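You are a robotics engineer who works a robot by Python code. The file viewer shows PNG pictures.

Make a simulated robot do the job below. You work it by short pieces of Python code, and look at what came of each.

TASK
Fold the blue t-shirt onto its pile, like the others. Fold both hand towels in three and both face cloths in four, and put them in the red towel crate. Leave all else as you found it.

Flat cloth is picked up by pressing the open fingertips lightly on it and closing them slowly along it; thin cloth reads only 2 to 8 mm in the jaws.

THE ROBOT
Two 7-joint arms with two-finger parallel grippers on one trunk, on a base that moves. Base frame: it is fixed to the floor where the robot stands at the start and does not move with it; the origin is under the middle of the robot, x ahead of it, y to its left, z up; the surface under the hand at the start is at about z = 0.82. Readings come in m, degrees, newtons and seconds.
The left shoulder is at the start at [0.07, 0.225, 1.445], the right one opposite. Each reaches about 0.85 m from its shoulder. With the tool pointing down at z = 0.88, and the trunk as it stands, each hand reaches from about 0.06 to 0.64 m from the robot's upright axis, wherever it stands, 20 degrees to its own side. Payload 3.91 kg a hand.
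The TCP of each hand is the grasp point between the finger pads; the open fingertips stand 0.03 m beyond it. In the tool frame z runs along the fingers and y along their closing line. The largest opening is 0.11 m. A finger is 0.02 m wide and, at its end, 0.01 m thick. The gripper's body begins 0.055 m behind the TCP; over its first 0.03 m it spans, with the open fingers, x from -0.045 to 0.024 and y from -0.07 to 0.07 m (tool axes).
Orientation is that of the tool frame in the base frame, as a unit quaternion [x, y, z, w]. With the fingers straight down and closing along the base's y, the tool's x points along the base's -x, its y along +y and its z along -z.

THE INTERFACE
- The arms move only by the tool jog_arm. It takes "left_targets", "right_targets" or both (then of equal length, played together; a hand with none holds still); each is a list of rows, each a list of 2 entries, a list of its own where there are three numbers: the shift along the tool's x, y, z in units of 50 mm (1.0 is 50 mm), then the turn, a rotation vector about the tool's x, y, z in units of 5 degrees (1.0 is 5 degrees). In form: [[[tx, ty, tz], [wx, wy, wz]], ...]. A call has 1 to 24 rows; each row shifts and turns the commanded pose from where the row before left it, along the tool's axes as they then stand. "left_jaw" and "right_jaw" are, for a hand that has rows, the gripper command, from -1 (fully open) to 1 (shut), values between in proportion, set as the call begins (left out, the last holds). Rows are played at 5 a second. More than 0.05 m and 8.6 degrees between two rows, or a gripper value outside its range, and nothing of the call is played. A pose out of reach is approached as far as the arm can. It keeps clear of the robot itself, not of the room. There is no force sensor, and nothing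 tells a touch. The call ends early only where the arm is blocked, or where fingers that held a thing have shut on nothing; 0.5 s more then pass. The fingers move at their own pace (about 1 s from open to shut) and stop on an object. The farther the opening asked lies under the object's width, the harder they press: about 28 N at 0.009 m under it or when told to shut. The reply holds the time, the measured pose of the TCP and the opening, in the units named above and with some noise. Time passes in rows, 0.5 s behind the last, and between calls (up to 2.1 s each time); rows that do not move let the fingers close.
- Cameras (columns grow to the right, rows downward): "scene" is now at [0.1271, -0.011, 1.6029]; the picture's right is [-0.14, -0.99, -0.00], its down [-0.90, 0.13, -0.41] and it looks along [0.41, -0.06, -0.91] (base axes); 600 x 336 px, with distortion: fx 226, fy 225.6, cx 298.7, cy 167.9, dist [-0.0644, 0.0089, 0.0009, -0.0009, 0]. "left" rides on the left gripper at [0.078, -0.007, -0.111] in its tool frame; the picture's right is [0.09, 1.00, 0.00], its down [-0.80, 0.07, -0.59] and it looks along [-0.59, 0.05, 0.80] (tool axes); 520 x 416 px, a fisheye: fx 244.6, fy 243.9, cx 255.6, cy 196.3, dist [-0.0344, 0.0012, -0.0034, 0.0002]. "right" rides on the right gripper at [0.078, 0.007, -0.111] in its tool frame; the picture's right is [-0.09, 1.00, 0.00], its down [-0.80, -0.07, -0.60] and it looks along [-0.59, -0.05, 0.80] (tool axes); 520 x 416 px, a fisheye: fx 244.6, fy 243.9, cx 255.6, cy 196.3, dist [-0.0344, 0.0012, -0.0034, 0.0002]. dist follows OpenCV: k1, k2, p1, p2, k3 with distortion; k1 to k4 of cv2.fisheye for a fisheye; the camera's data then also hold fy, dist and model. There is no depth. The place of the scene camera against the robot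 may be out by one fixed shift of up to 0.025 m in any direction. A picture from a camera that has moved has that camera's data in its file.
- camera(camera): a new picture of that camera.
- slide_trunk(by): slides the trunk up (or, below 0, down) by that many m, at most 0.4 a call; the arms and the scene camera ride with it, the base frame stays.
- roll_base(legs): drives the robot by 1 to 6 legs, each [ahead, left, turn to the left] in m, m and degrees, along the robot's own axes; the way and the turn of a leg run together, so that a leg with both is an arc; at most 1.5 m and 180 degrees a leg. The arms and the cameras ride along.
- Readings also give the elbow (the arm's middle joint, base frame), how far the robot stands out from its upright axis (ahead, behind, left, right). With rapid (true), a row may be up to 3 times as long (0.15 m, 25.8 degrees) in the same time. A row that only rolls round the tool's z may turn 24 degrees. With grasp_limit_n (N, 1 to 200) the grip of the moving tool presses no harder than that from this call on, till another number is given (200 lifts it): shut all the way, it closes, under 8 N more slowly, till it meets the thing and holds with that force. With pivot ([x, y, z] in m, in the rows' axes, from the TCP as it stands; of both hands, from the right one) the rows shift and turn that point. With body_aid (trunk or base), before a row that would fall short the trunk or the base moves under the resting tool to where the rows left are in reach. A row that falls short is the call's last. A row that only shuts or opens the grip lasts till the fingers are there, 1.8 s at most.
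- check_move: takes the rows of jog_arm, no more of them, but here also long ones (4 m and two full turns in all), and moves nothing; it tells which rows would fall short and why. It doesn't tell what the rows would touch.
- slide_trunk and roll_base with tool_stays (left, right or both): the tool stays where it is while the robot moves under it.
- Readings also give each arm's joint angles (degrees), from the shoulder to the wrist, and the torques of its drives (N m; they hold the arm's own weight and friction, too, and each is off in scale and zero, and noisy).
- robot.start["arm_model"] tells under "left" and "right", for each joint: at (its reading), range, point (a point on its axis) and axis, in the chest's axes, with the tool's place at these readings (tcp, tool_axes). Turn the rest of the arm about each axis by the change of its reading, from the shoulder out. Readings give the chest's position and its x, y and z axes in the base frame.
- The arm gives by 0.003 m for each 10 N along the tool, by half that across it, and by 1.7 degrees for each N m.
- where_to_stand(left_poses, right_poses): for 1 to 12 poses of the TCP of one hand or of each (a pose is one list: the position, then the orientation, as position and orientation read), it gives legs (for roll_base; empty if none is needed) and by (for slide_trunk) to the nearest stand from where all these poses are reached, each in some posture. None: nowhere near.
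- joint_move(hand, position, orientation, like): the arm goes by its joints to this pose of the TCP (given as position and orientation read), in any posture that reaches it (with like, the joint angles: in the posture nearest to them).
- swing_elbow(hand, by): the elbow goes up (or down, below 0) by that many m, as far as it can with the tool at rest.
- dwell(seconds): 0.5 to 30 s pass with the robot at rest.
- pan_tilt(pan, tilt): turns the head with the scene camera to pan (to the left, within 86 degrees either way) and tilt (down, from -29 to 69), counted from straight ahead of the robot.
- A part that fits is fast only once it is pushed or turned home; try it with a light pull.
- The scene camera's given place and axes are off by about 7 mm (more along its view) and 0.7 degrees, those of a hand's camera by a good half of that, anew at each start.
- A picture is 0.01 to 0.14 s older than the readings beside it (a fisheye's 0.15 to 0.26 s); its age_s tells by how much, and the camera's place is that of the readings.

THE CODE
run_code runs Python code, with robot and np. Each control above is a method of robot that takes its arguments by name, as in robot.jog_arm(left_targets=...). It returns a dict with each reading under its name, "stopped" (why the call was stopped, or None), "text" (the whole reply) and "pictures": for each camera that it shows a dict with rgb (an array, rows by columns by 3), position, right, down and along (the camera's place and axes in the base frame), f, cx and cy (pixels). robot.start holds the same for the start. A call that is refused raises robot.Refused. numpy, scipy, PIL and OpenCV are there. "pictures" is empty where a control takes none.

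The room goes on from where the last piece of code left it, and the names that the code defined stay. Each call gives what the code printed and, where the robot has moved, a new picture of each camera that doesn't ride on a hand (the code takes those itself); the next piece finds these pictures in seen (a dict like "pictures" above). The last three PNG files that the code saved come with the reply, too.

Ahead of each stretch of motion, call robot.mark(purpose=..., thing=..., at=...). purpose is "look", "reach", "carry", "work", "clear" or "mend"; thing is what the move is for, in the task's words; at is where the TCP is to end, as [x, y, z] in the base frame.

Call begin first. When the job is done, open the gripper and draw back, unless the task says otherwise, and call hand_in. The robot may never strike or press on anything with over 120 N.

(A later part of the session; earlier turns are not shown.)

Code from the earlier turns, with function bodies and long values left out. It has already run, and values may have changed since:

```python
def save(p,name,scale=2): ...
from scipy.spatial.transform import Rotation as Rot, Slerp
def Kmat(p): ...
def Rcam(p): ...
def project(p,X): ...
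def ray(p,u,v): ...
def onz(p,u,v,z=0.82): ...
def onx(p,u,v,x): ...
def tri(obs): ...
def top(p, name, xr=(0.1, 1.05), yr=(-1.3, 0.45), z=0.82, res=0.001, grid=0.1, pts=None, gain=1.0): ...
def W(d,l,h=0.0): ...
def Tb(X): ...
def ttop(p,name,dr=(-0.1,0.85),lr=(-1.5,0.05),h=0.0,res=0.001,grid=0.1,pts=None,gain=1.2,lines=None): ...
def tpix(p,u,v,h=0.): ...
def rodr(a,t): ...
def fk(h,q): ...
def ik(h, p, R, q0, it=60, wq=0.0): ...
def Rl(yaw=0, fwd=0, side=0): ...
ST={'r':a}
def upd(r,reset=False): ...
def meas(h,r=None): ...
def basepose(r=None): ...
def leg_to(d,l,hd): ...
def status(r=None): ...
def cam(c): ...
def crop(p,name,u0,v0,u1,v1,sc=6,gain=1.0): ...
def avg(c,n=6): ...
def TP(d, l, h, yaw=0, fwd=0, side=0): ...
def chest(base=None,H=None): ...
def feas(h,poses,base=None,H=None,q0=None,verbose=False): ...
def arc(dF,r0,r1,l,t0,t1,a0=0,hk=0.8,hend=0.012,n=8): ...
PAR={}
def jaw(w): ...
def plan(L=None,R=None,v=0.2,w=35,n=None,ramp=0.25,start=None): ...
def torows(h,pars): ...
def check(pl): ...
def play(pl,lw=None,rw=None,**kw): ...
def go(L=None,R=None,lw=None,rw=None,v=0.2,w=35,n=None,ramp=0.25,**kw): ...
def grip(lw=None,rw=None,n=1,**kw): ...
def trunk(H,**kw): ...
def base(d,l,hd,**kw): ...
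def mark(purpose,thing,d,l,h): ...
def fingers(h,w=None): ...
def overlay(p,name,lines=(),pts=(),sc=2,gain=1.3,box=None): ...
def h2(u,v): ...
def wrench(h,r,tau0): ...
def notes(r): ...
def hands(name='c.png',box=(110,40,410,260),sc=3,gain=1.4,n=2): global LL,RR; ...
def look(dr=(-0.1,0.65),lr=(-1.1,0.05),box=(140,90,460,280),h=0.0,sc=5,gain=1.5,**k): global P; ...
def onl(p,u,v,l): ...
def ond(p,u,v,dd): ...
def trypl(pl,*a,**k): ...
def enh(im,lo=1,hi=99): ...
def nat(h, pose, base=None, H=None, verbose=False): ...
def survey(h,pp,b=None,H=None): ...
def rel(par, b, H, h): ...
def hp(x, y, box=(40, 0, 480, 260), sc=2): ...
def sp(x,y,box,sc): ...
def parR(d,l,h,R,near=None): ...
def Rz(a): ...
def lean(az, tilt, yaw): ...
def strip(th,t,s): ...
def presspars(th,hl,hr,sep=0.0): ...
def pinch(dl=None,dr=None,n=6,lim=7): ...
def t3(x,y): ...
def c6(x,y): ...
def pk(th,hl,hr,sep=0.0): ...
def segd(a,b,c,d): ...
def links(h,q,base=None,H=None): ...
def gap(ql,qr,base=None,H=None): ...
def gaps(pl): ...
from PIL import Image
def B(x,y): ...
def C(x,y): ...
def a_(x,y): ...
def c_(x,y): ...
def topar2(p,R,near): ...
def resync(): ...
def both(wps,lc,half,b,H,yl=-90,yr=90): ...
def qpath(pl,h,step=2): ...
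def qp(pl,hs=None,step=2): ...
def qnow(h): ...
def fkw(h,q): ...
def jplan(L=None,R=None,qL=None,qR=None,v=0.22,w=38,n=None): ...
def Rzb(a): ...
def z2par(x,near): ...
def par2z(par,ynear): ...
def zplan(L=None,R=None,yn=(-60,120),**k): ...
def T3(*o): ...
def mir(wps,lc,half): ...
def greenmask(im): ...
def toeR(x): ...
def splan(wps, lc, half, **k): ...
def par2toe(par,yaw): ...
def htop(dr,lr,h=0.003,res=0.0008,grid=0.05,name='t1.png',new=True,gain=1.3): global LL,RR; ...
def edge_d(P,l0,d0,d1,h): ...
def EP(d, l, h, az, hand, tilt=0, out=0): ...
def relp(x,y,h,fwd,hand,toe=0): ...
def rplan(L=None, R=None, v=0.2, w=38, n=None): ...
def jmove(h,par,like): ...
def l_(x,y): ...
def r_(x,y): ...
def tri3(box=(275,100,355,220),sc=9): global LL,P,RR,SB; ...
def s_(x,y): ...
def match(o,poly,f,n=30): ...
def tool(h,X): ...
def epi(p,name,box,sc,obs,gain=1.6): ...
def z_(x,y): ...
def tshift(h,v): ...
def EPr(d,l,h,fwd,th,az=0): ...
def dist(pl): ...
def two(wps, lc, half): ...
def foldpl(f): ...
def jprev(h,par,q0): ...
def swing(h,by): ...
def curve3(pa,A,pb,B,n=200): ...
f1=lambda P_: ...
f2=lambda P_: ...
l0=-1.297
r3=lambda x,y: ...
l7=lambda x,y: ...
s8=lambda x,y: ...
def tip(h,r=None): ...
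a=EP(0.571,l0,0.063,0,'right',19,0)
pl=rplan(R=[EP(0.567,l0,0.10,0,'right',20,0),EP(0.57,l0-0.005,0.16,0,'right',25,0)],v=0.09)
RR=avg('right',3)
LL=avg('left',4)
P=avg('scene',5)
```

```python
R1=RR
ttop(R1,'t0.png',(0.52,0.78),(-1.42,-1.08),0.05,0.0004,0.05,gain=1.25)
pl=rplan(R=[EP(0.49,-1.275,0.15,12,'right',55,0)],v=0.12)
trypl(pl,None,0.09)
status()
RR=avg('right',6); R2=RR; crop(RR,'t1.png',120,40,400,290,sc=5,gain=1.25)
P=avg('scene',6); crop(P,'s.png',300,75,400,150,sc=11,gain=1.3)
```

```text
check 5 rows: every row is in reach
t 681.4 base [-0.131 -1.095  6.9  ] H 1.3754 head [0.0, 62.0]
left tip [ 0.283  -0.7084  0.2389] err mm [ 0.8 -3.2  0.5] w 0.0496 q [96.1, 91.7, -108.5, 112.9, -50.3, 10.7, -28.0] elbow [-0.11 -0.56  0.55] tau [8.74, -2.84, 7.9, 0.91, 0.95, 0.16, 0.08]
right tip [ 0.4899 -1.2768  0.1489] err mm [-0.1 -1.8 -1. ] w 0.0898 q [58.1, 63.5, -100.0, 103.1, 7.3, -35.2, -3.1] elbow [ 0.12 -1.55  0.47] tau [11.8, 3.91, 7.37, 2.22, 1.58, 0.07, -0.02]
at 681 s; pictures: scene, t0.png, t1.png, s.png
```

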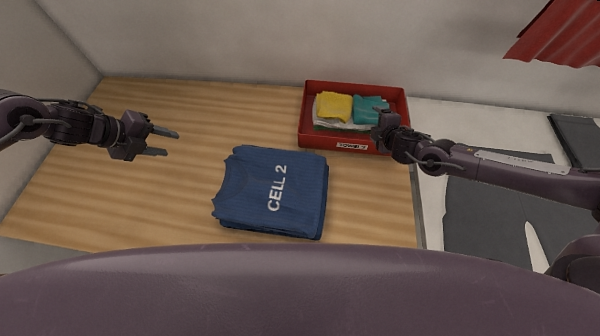

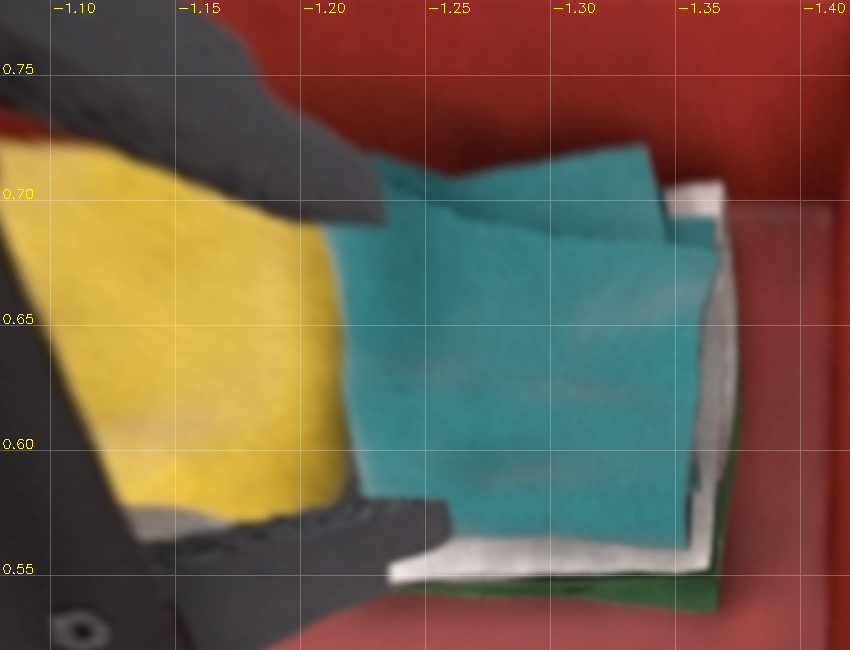

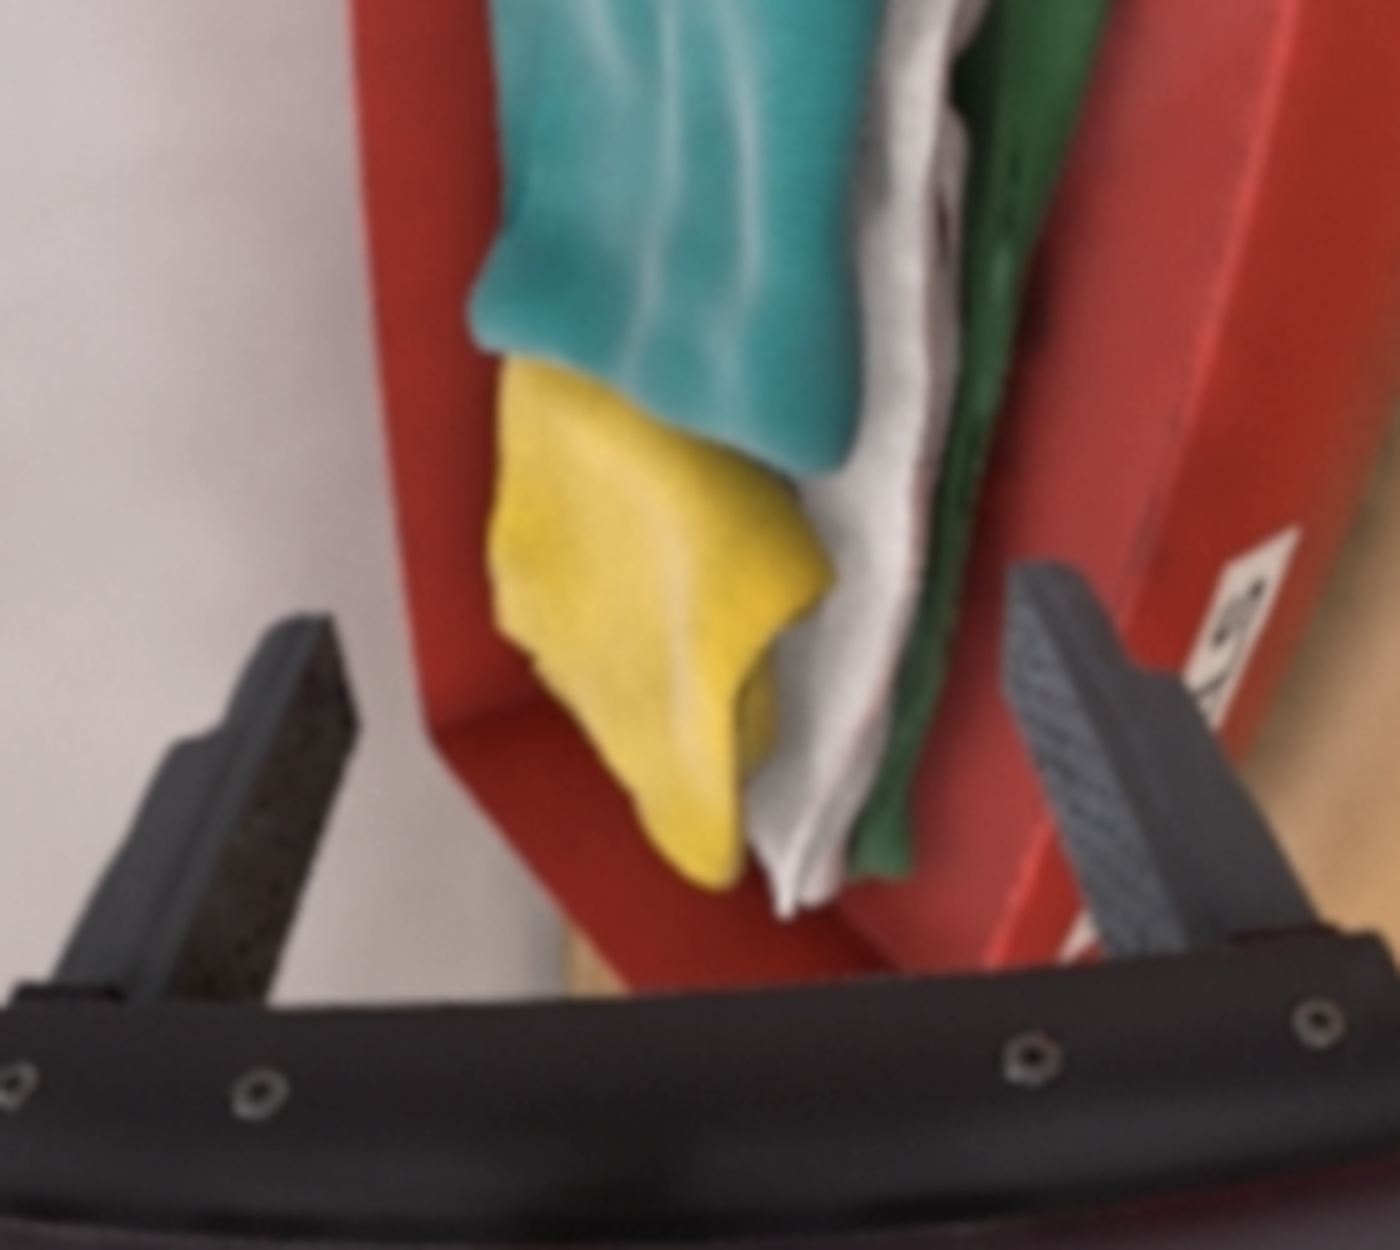

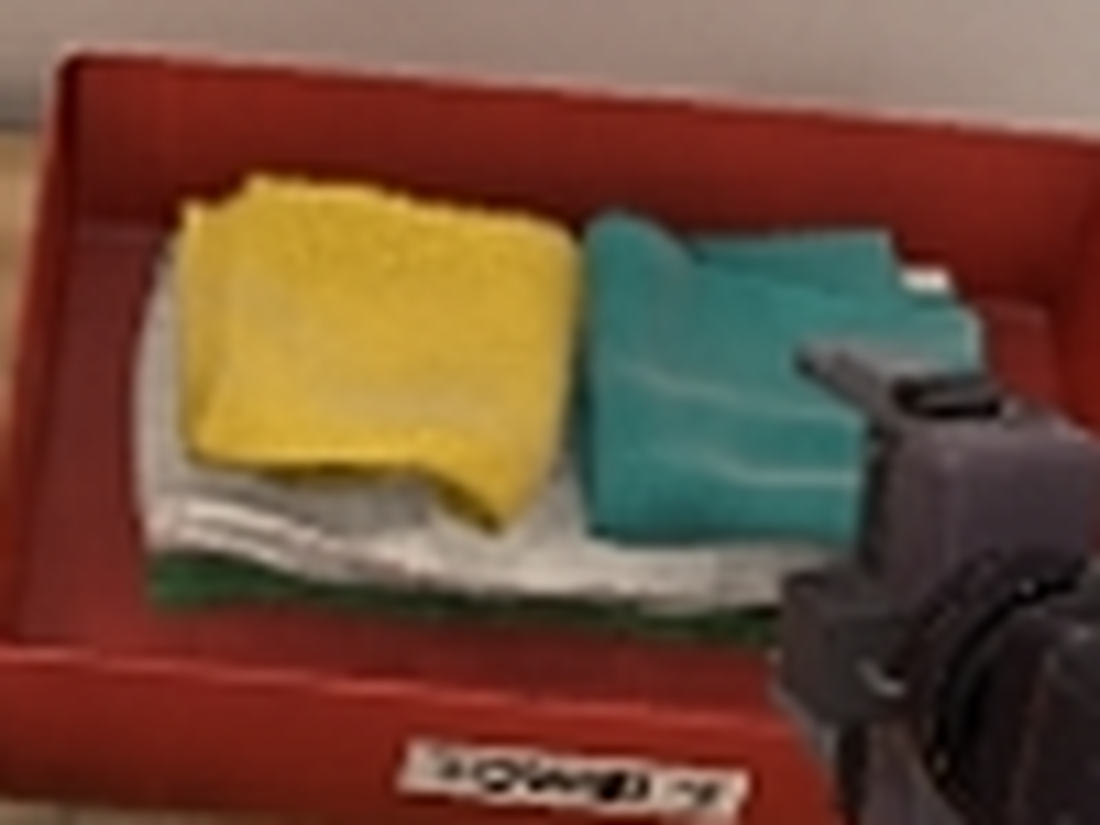

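```python
a=overlay(R1,None,sc=6,box=(170,40,330,190),gain=1.4); b=overlay(R2,None,sc=6,box=(180,0,340,150),gain=1.4)
Image.fromarray(np.hstack([a,b])).save('t1.png')
```

```text
at 681 s; pictures: t1.png
```

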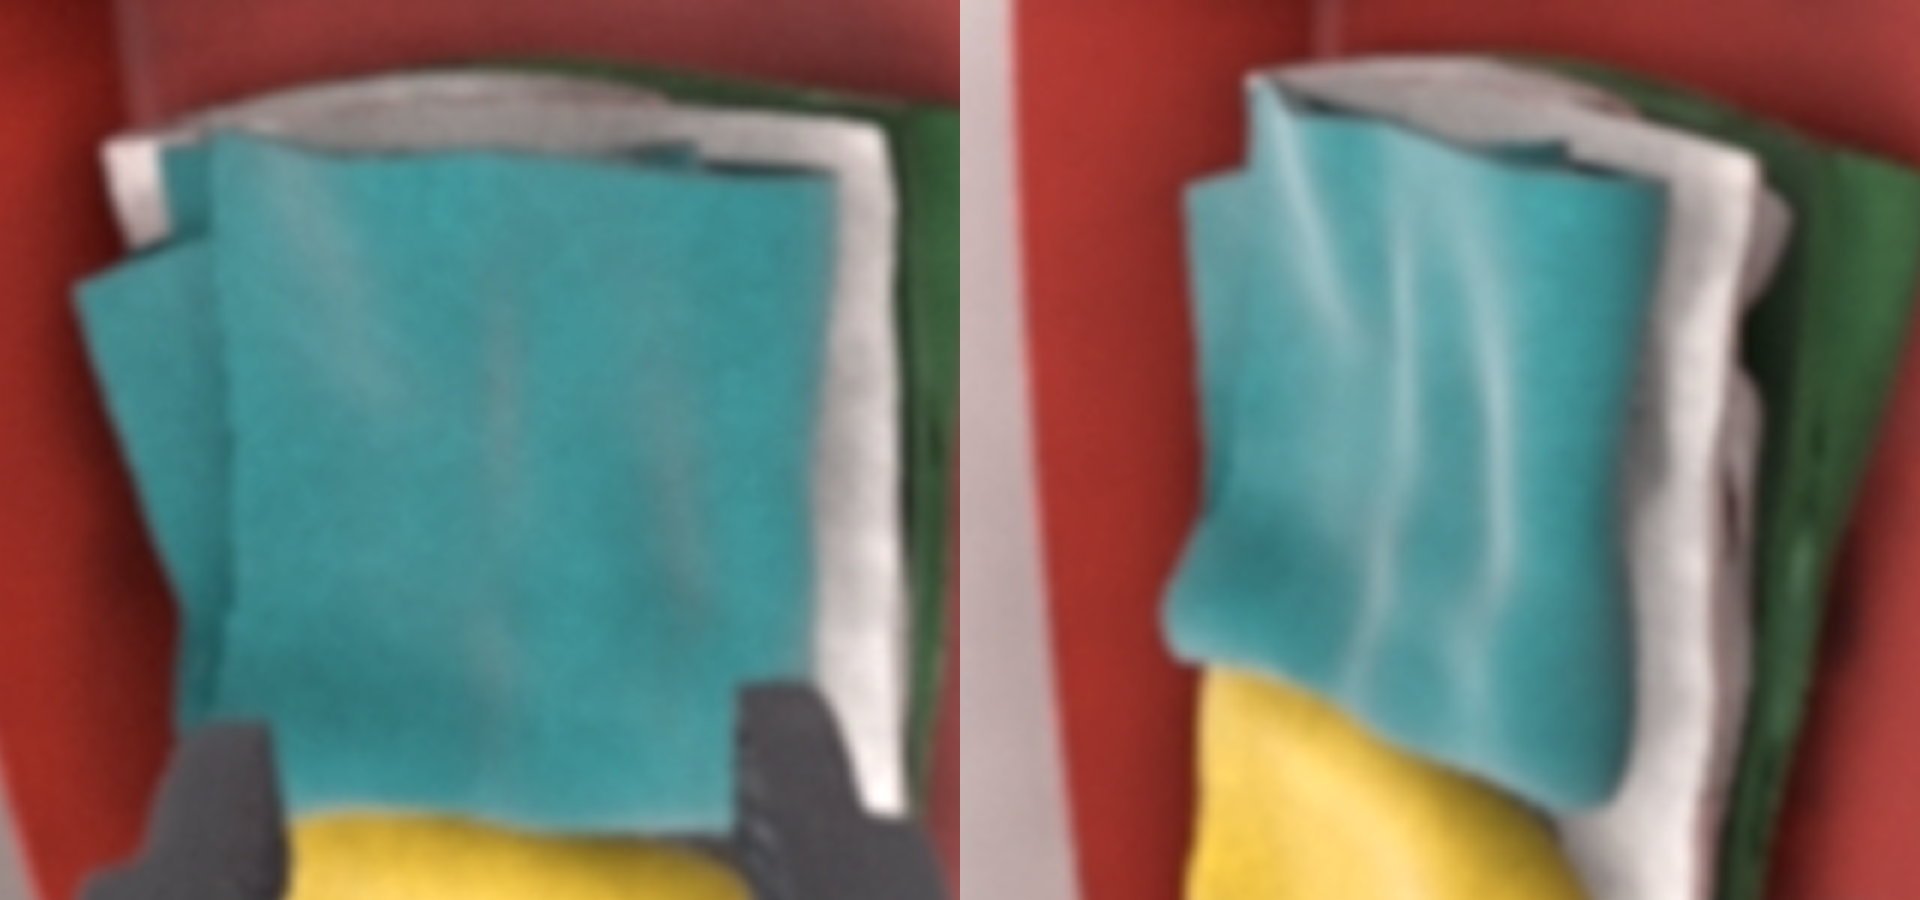

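```python
a_=lambda x,y:(R1,170+x/6-.42,40+y/6-.42); b_=lambda x,y:(R2,180+(x-960)/6-.42,y/6-.42)
print('L3 corner',T3(a_(74,290),b_(1184,187)))
print('L4 corner',T3(a_(213,130),b_(1252,84)))
print('spine right',T3(a_(838,178),b_(1668,183)))
print('small',T3(a_(698,143),b_(1570,143)))
print('white NR',T3(a_(885,125),b_(1757,158)), 'white FR',T3(a_(102,143),b_(1248,75)))
print('far-left',T3(b_(1163,615),(P,300+612/11-.45,75+215/11-.45)))
print('yellow NR',T3((R2,120+833/5-.4,40+572/5-.4),(P,300+497/11-.45,75+530/11-.45)))
```

```text
L3 corner (array([ 0.7152, -1.3376,  0.0574]), [[-0.0, 1.0], [0.2, -0.8]])
L4 corner (array([ 0.6666, -1.3671,  0.0669]), [[0.1, 1.8], [0.1, -1.5]])
spine right (array([ 0.5587, -1.3547,  0.0557]), [[-0.1, 0.2], [0.0, -0.2]])
small (array([ 0.5812, -1.3593,  0.0565]), [[-0.0, 0.9], [0.1, -0.8]])
white NR (array([ 0.5538, -1.3617,  0.0414]), [[0.0, 1.2], [0.1, -1.1]]) white FR (array([ 0.7166, -1.3668,  0.0395]), [[0.0, 1.3], [0.2, -1.0]])
far-left (array([ 0.7051, -1.2217,  0.0691]), [[2.2, 1.0], [0.5, -0.8]])
yellow NR (array([ 0.5775, -1.1862,  0.0334]), [[-0.5, -0.1], [-0.0, 0.2]])
at 681 s; pictures: none, as the robot has not moved
```

```python
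mark('clear','red towel crate',0.31,-1.40,0.27)
pl=rplan(R=[EP(0.31,-1.40,0.27,25,'right',42,0)],v=0.18)
qp(pl)
trypl(pl)
status()
robot.dwell(seconds=1.0)
look(dr=(-0.02,0.82),lr=(-1.5,-0.3),box=(190,60,440,260),sc=5,h=0.03,gain=1.3)
```

```text
right maxerr 0.0004
  q3 [-100  -99  -97  -94  -90] -89
  q4 [107 116 125 132 136] 135
  q5 [  5  -1 -10 -18 -24] -24
  q6 [-34 -30 -24 -15  -6] -5
  q7 [-3 -3 -4 -4 -6] -5
check 9 rows: every row is in reach
t 683.7 base [-0.131 -1.095  6.9  ] H 1.3754 head [0.0, 62.0]
left tip [ 0.2836 -0.7087  0.239 ] err mm [ 1.4 -3.5  0.6] w 0.0496 q [96.0, 91.4, -108.5, 112.6, -50.2, 10.7, -27.9] elbow [-0.11 -0.56  0.55] tau [9.29, -1.59, 8.0, 1.33, 0.98, 0.17, 0.02]
right tip [ 0.3102 -1.4023  0.2685] err mm [ 0.2 -2.3 -1.5] w 0.0898 q [66.0, 116.9, -91.0, 135.9, -24.0, -5.6, -6.2] elbow [-0.11 -1.6   0.6 ] tau [1.72, 4.44, 6.14, 0.67, 1.44, -0.03, -0.05]
at 685 s; pictures: scene, t0.png, s.png
```

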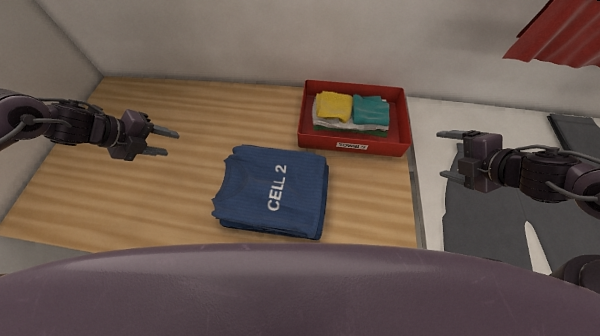

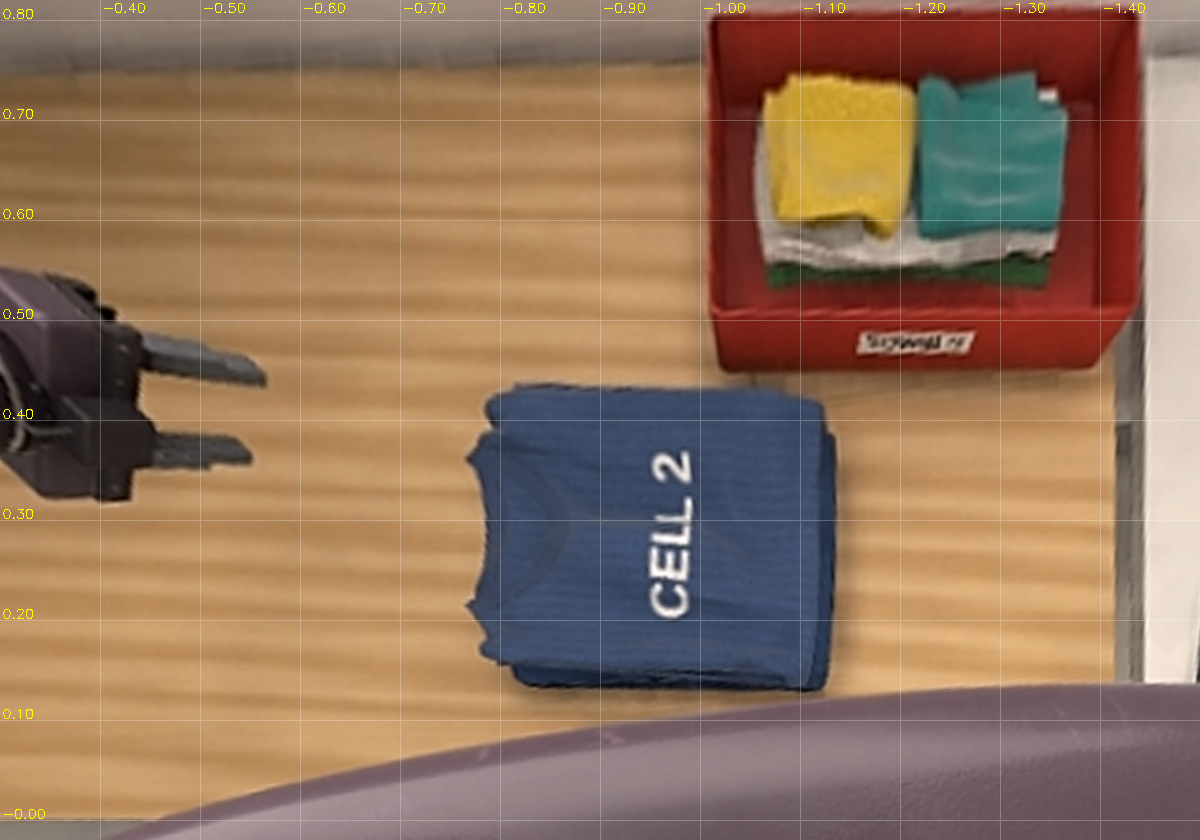

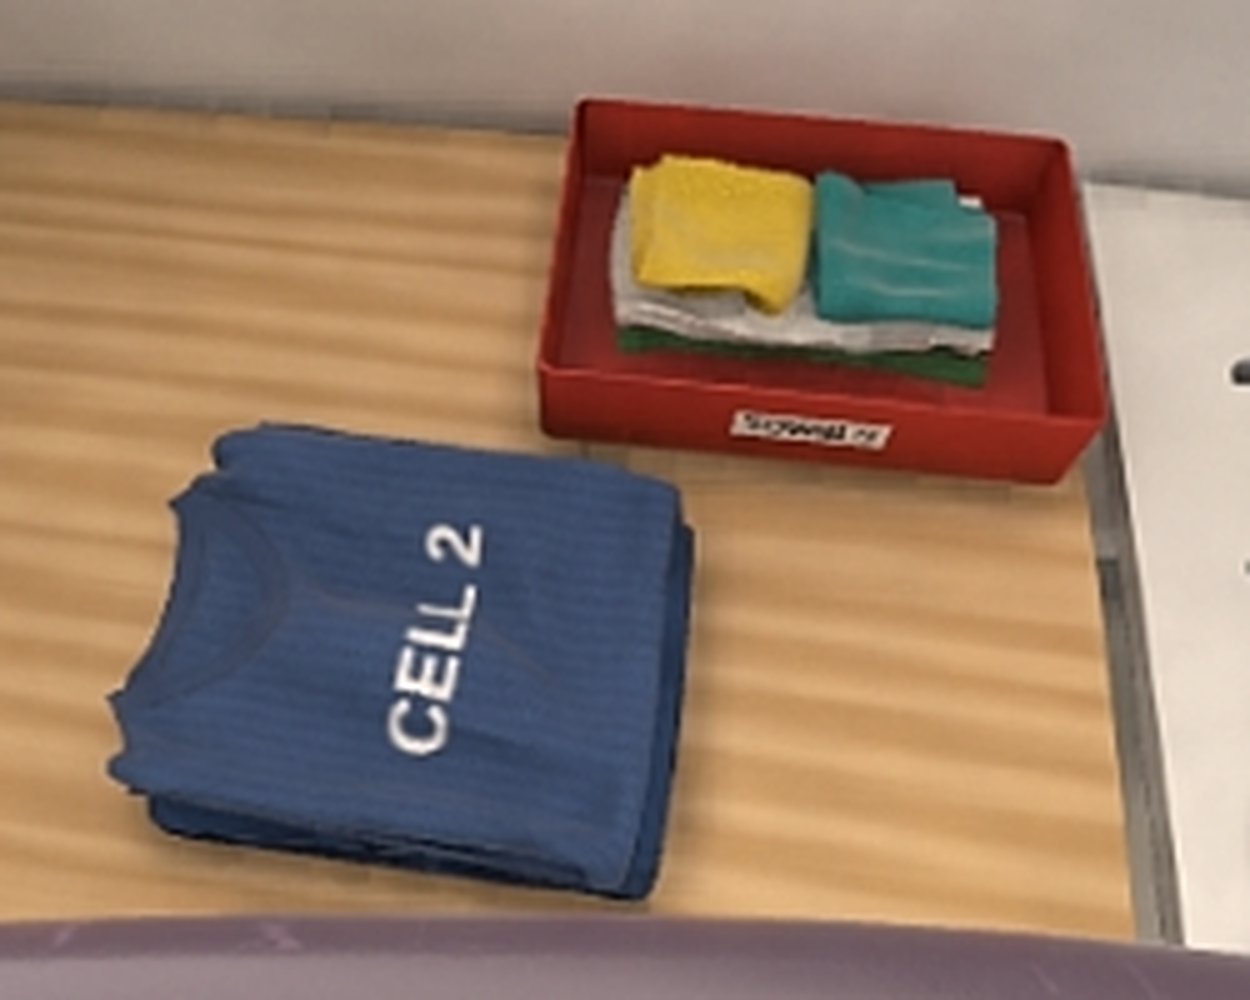

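Request:
hand_in()

```text
Handed in.
```

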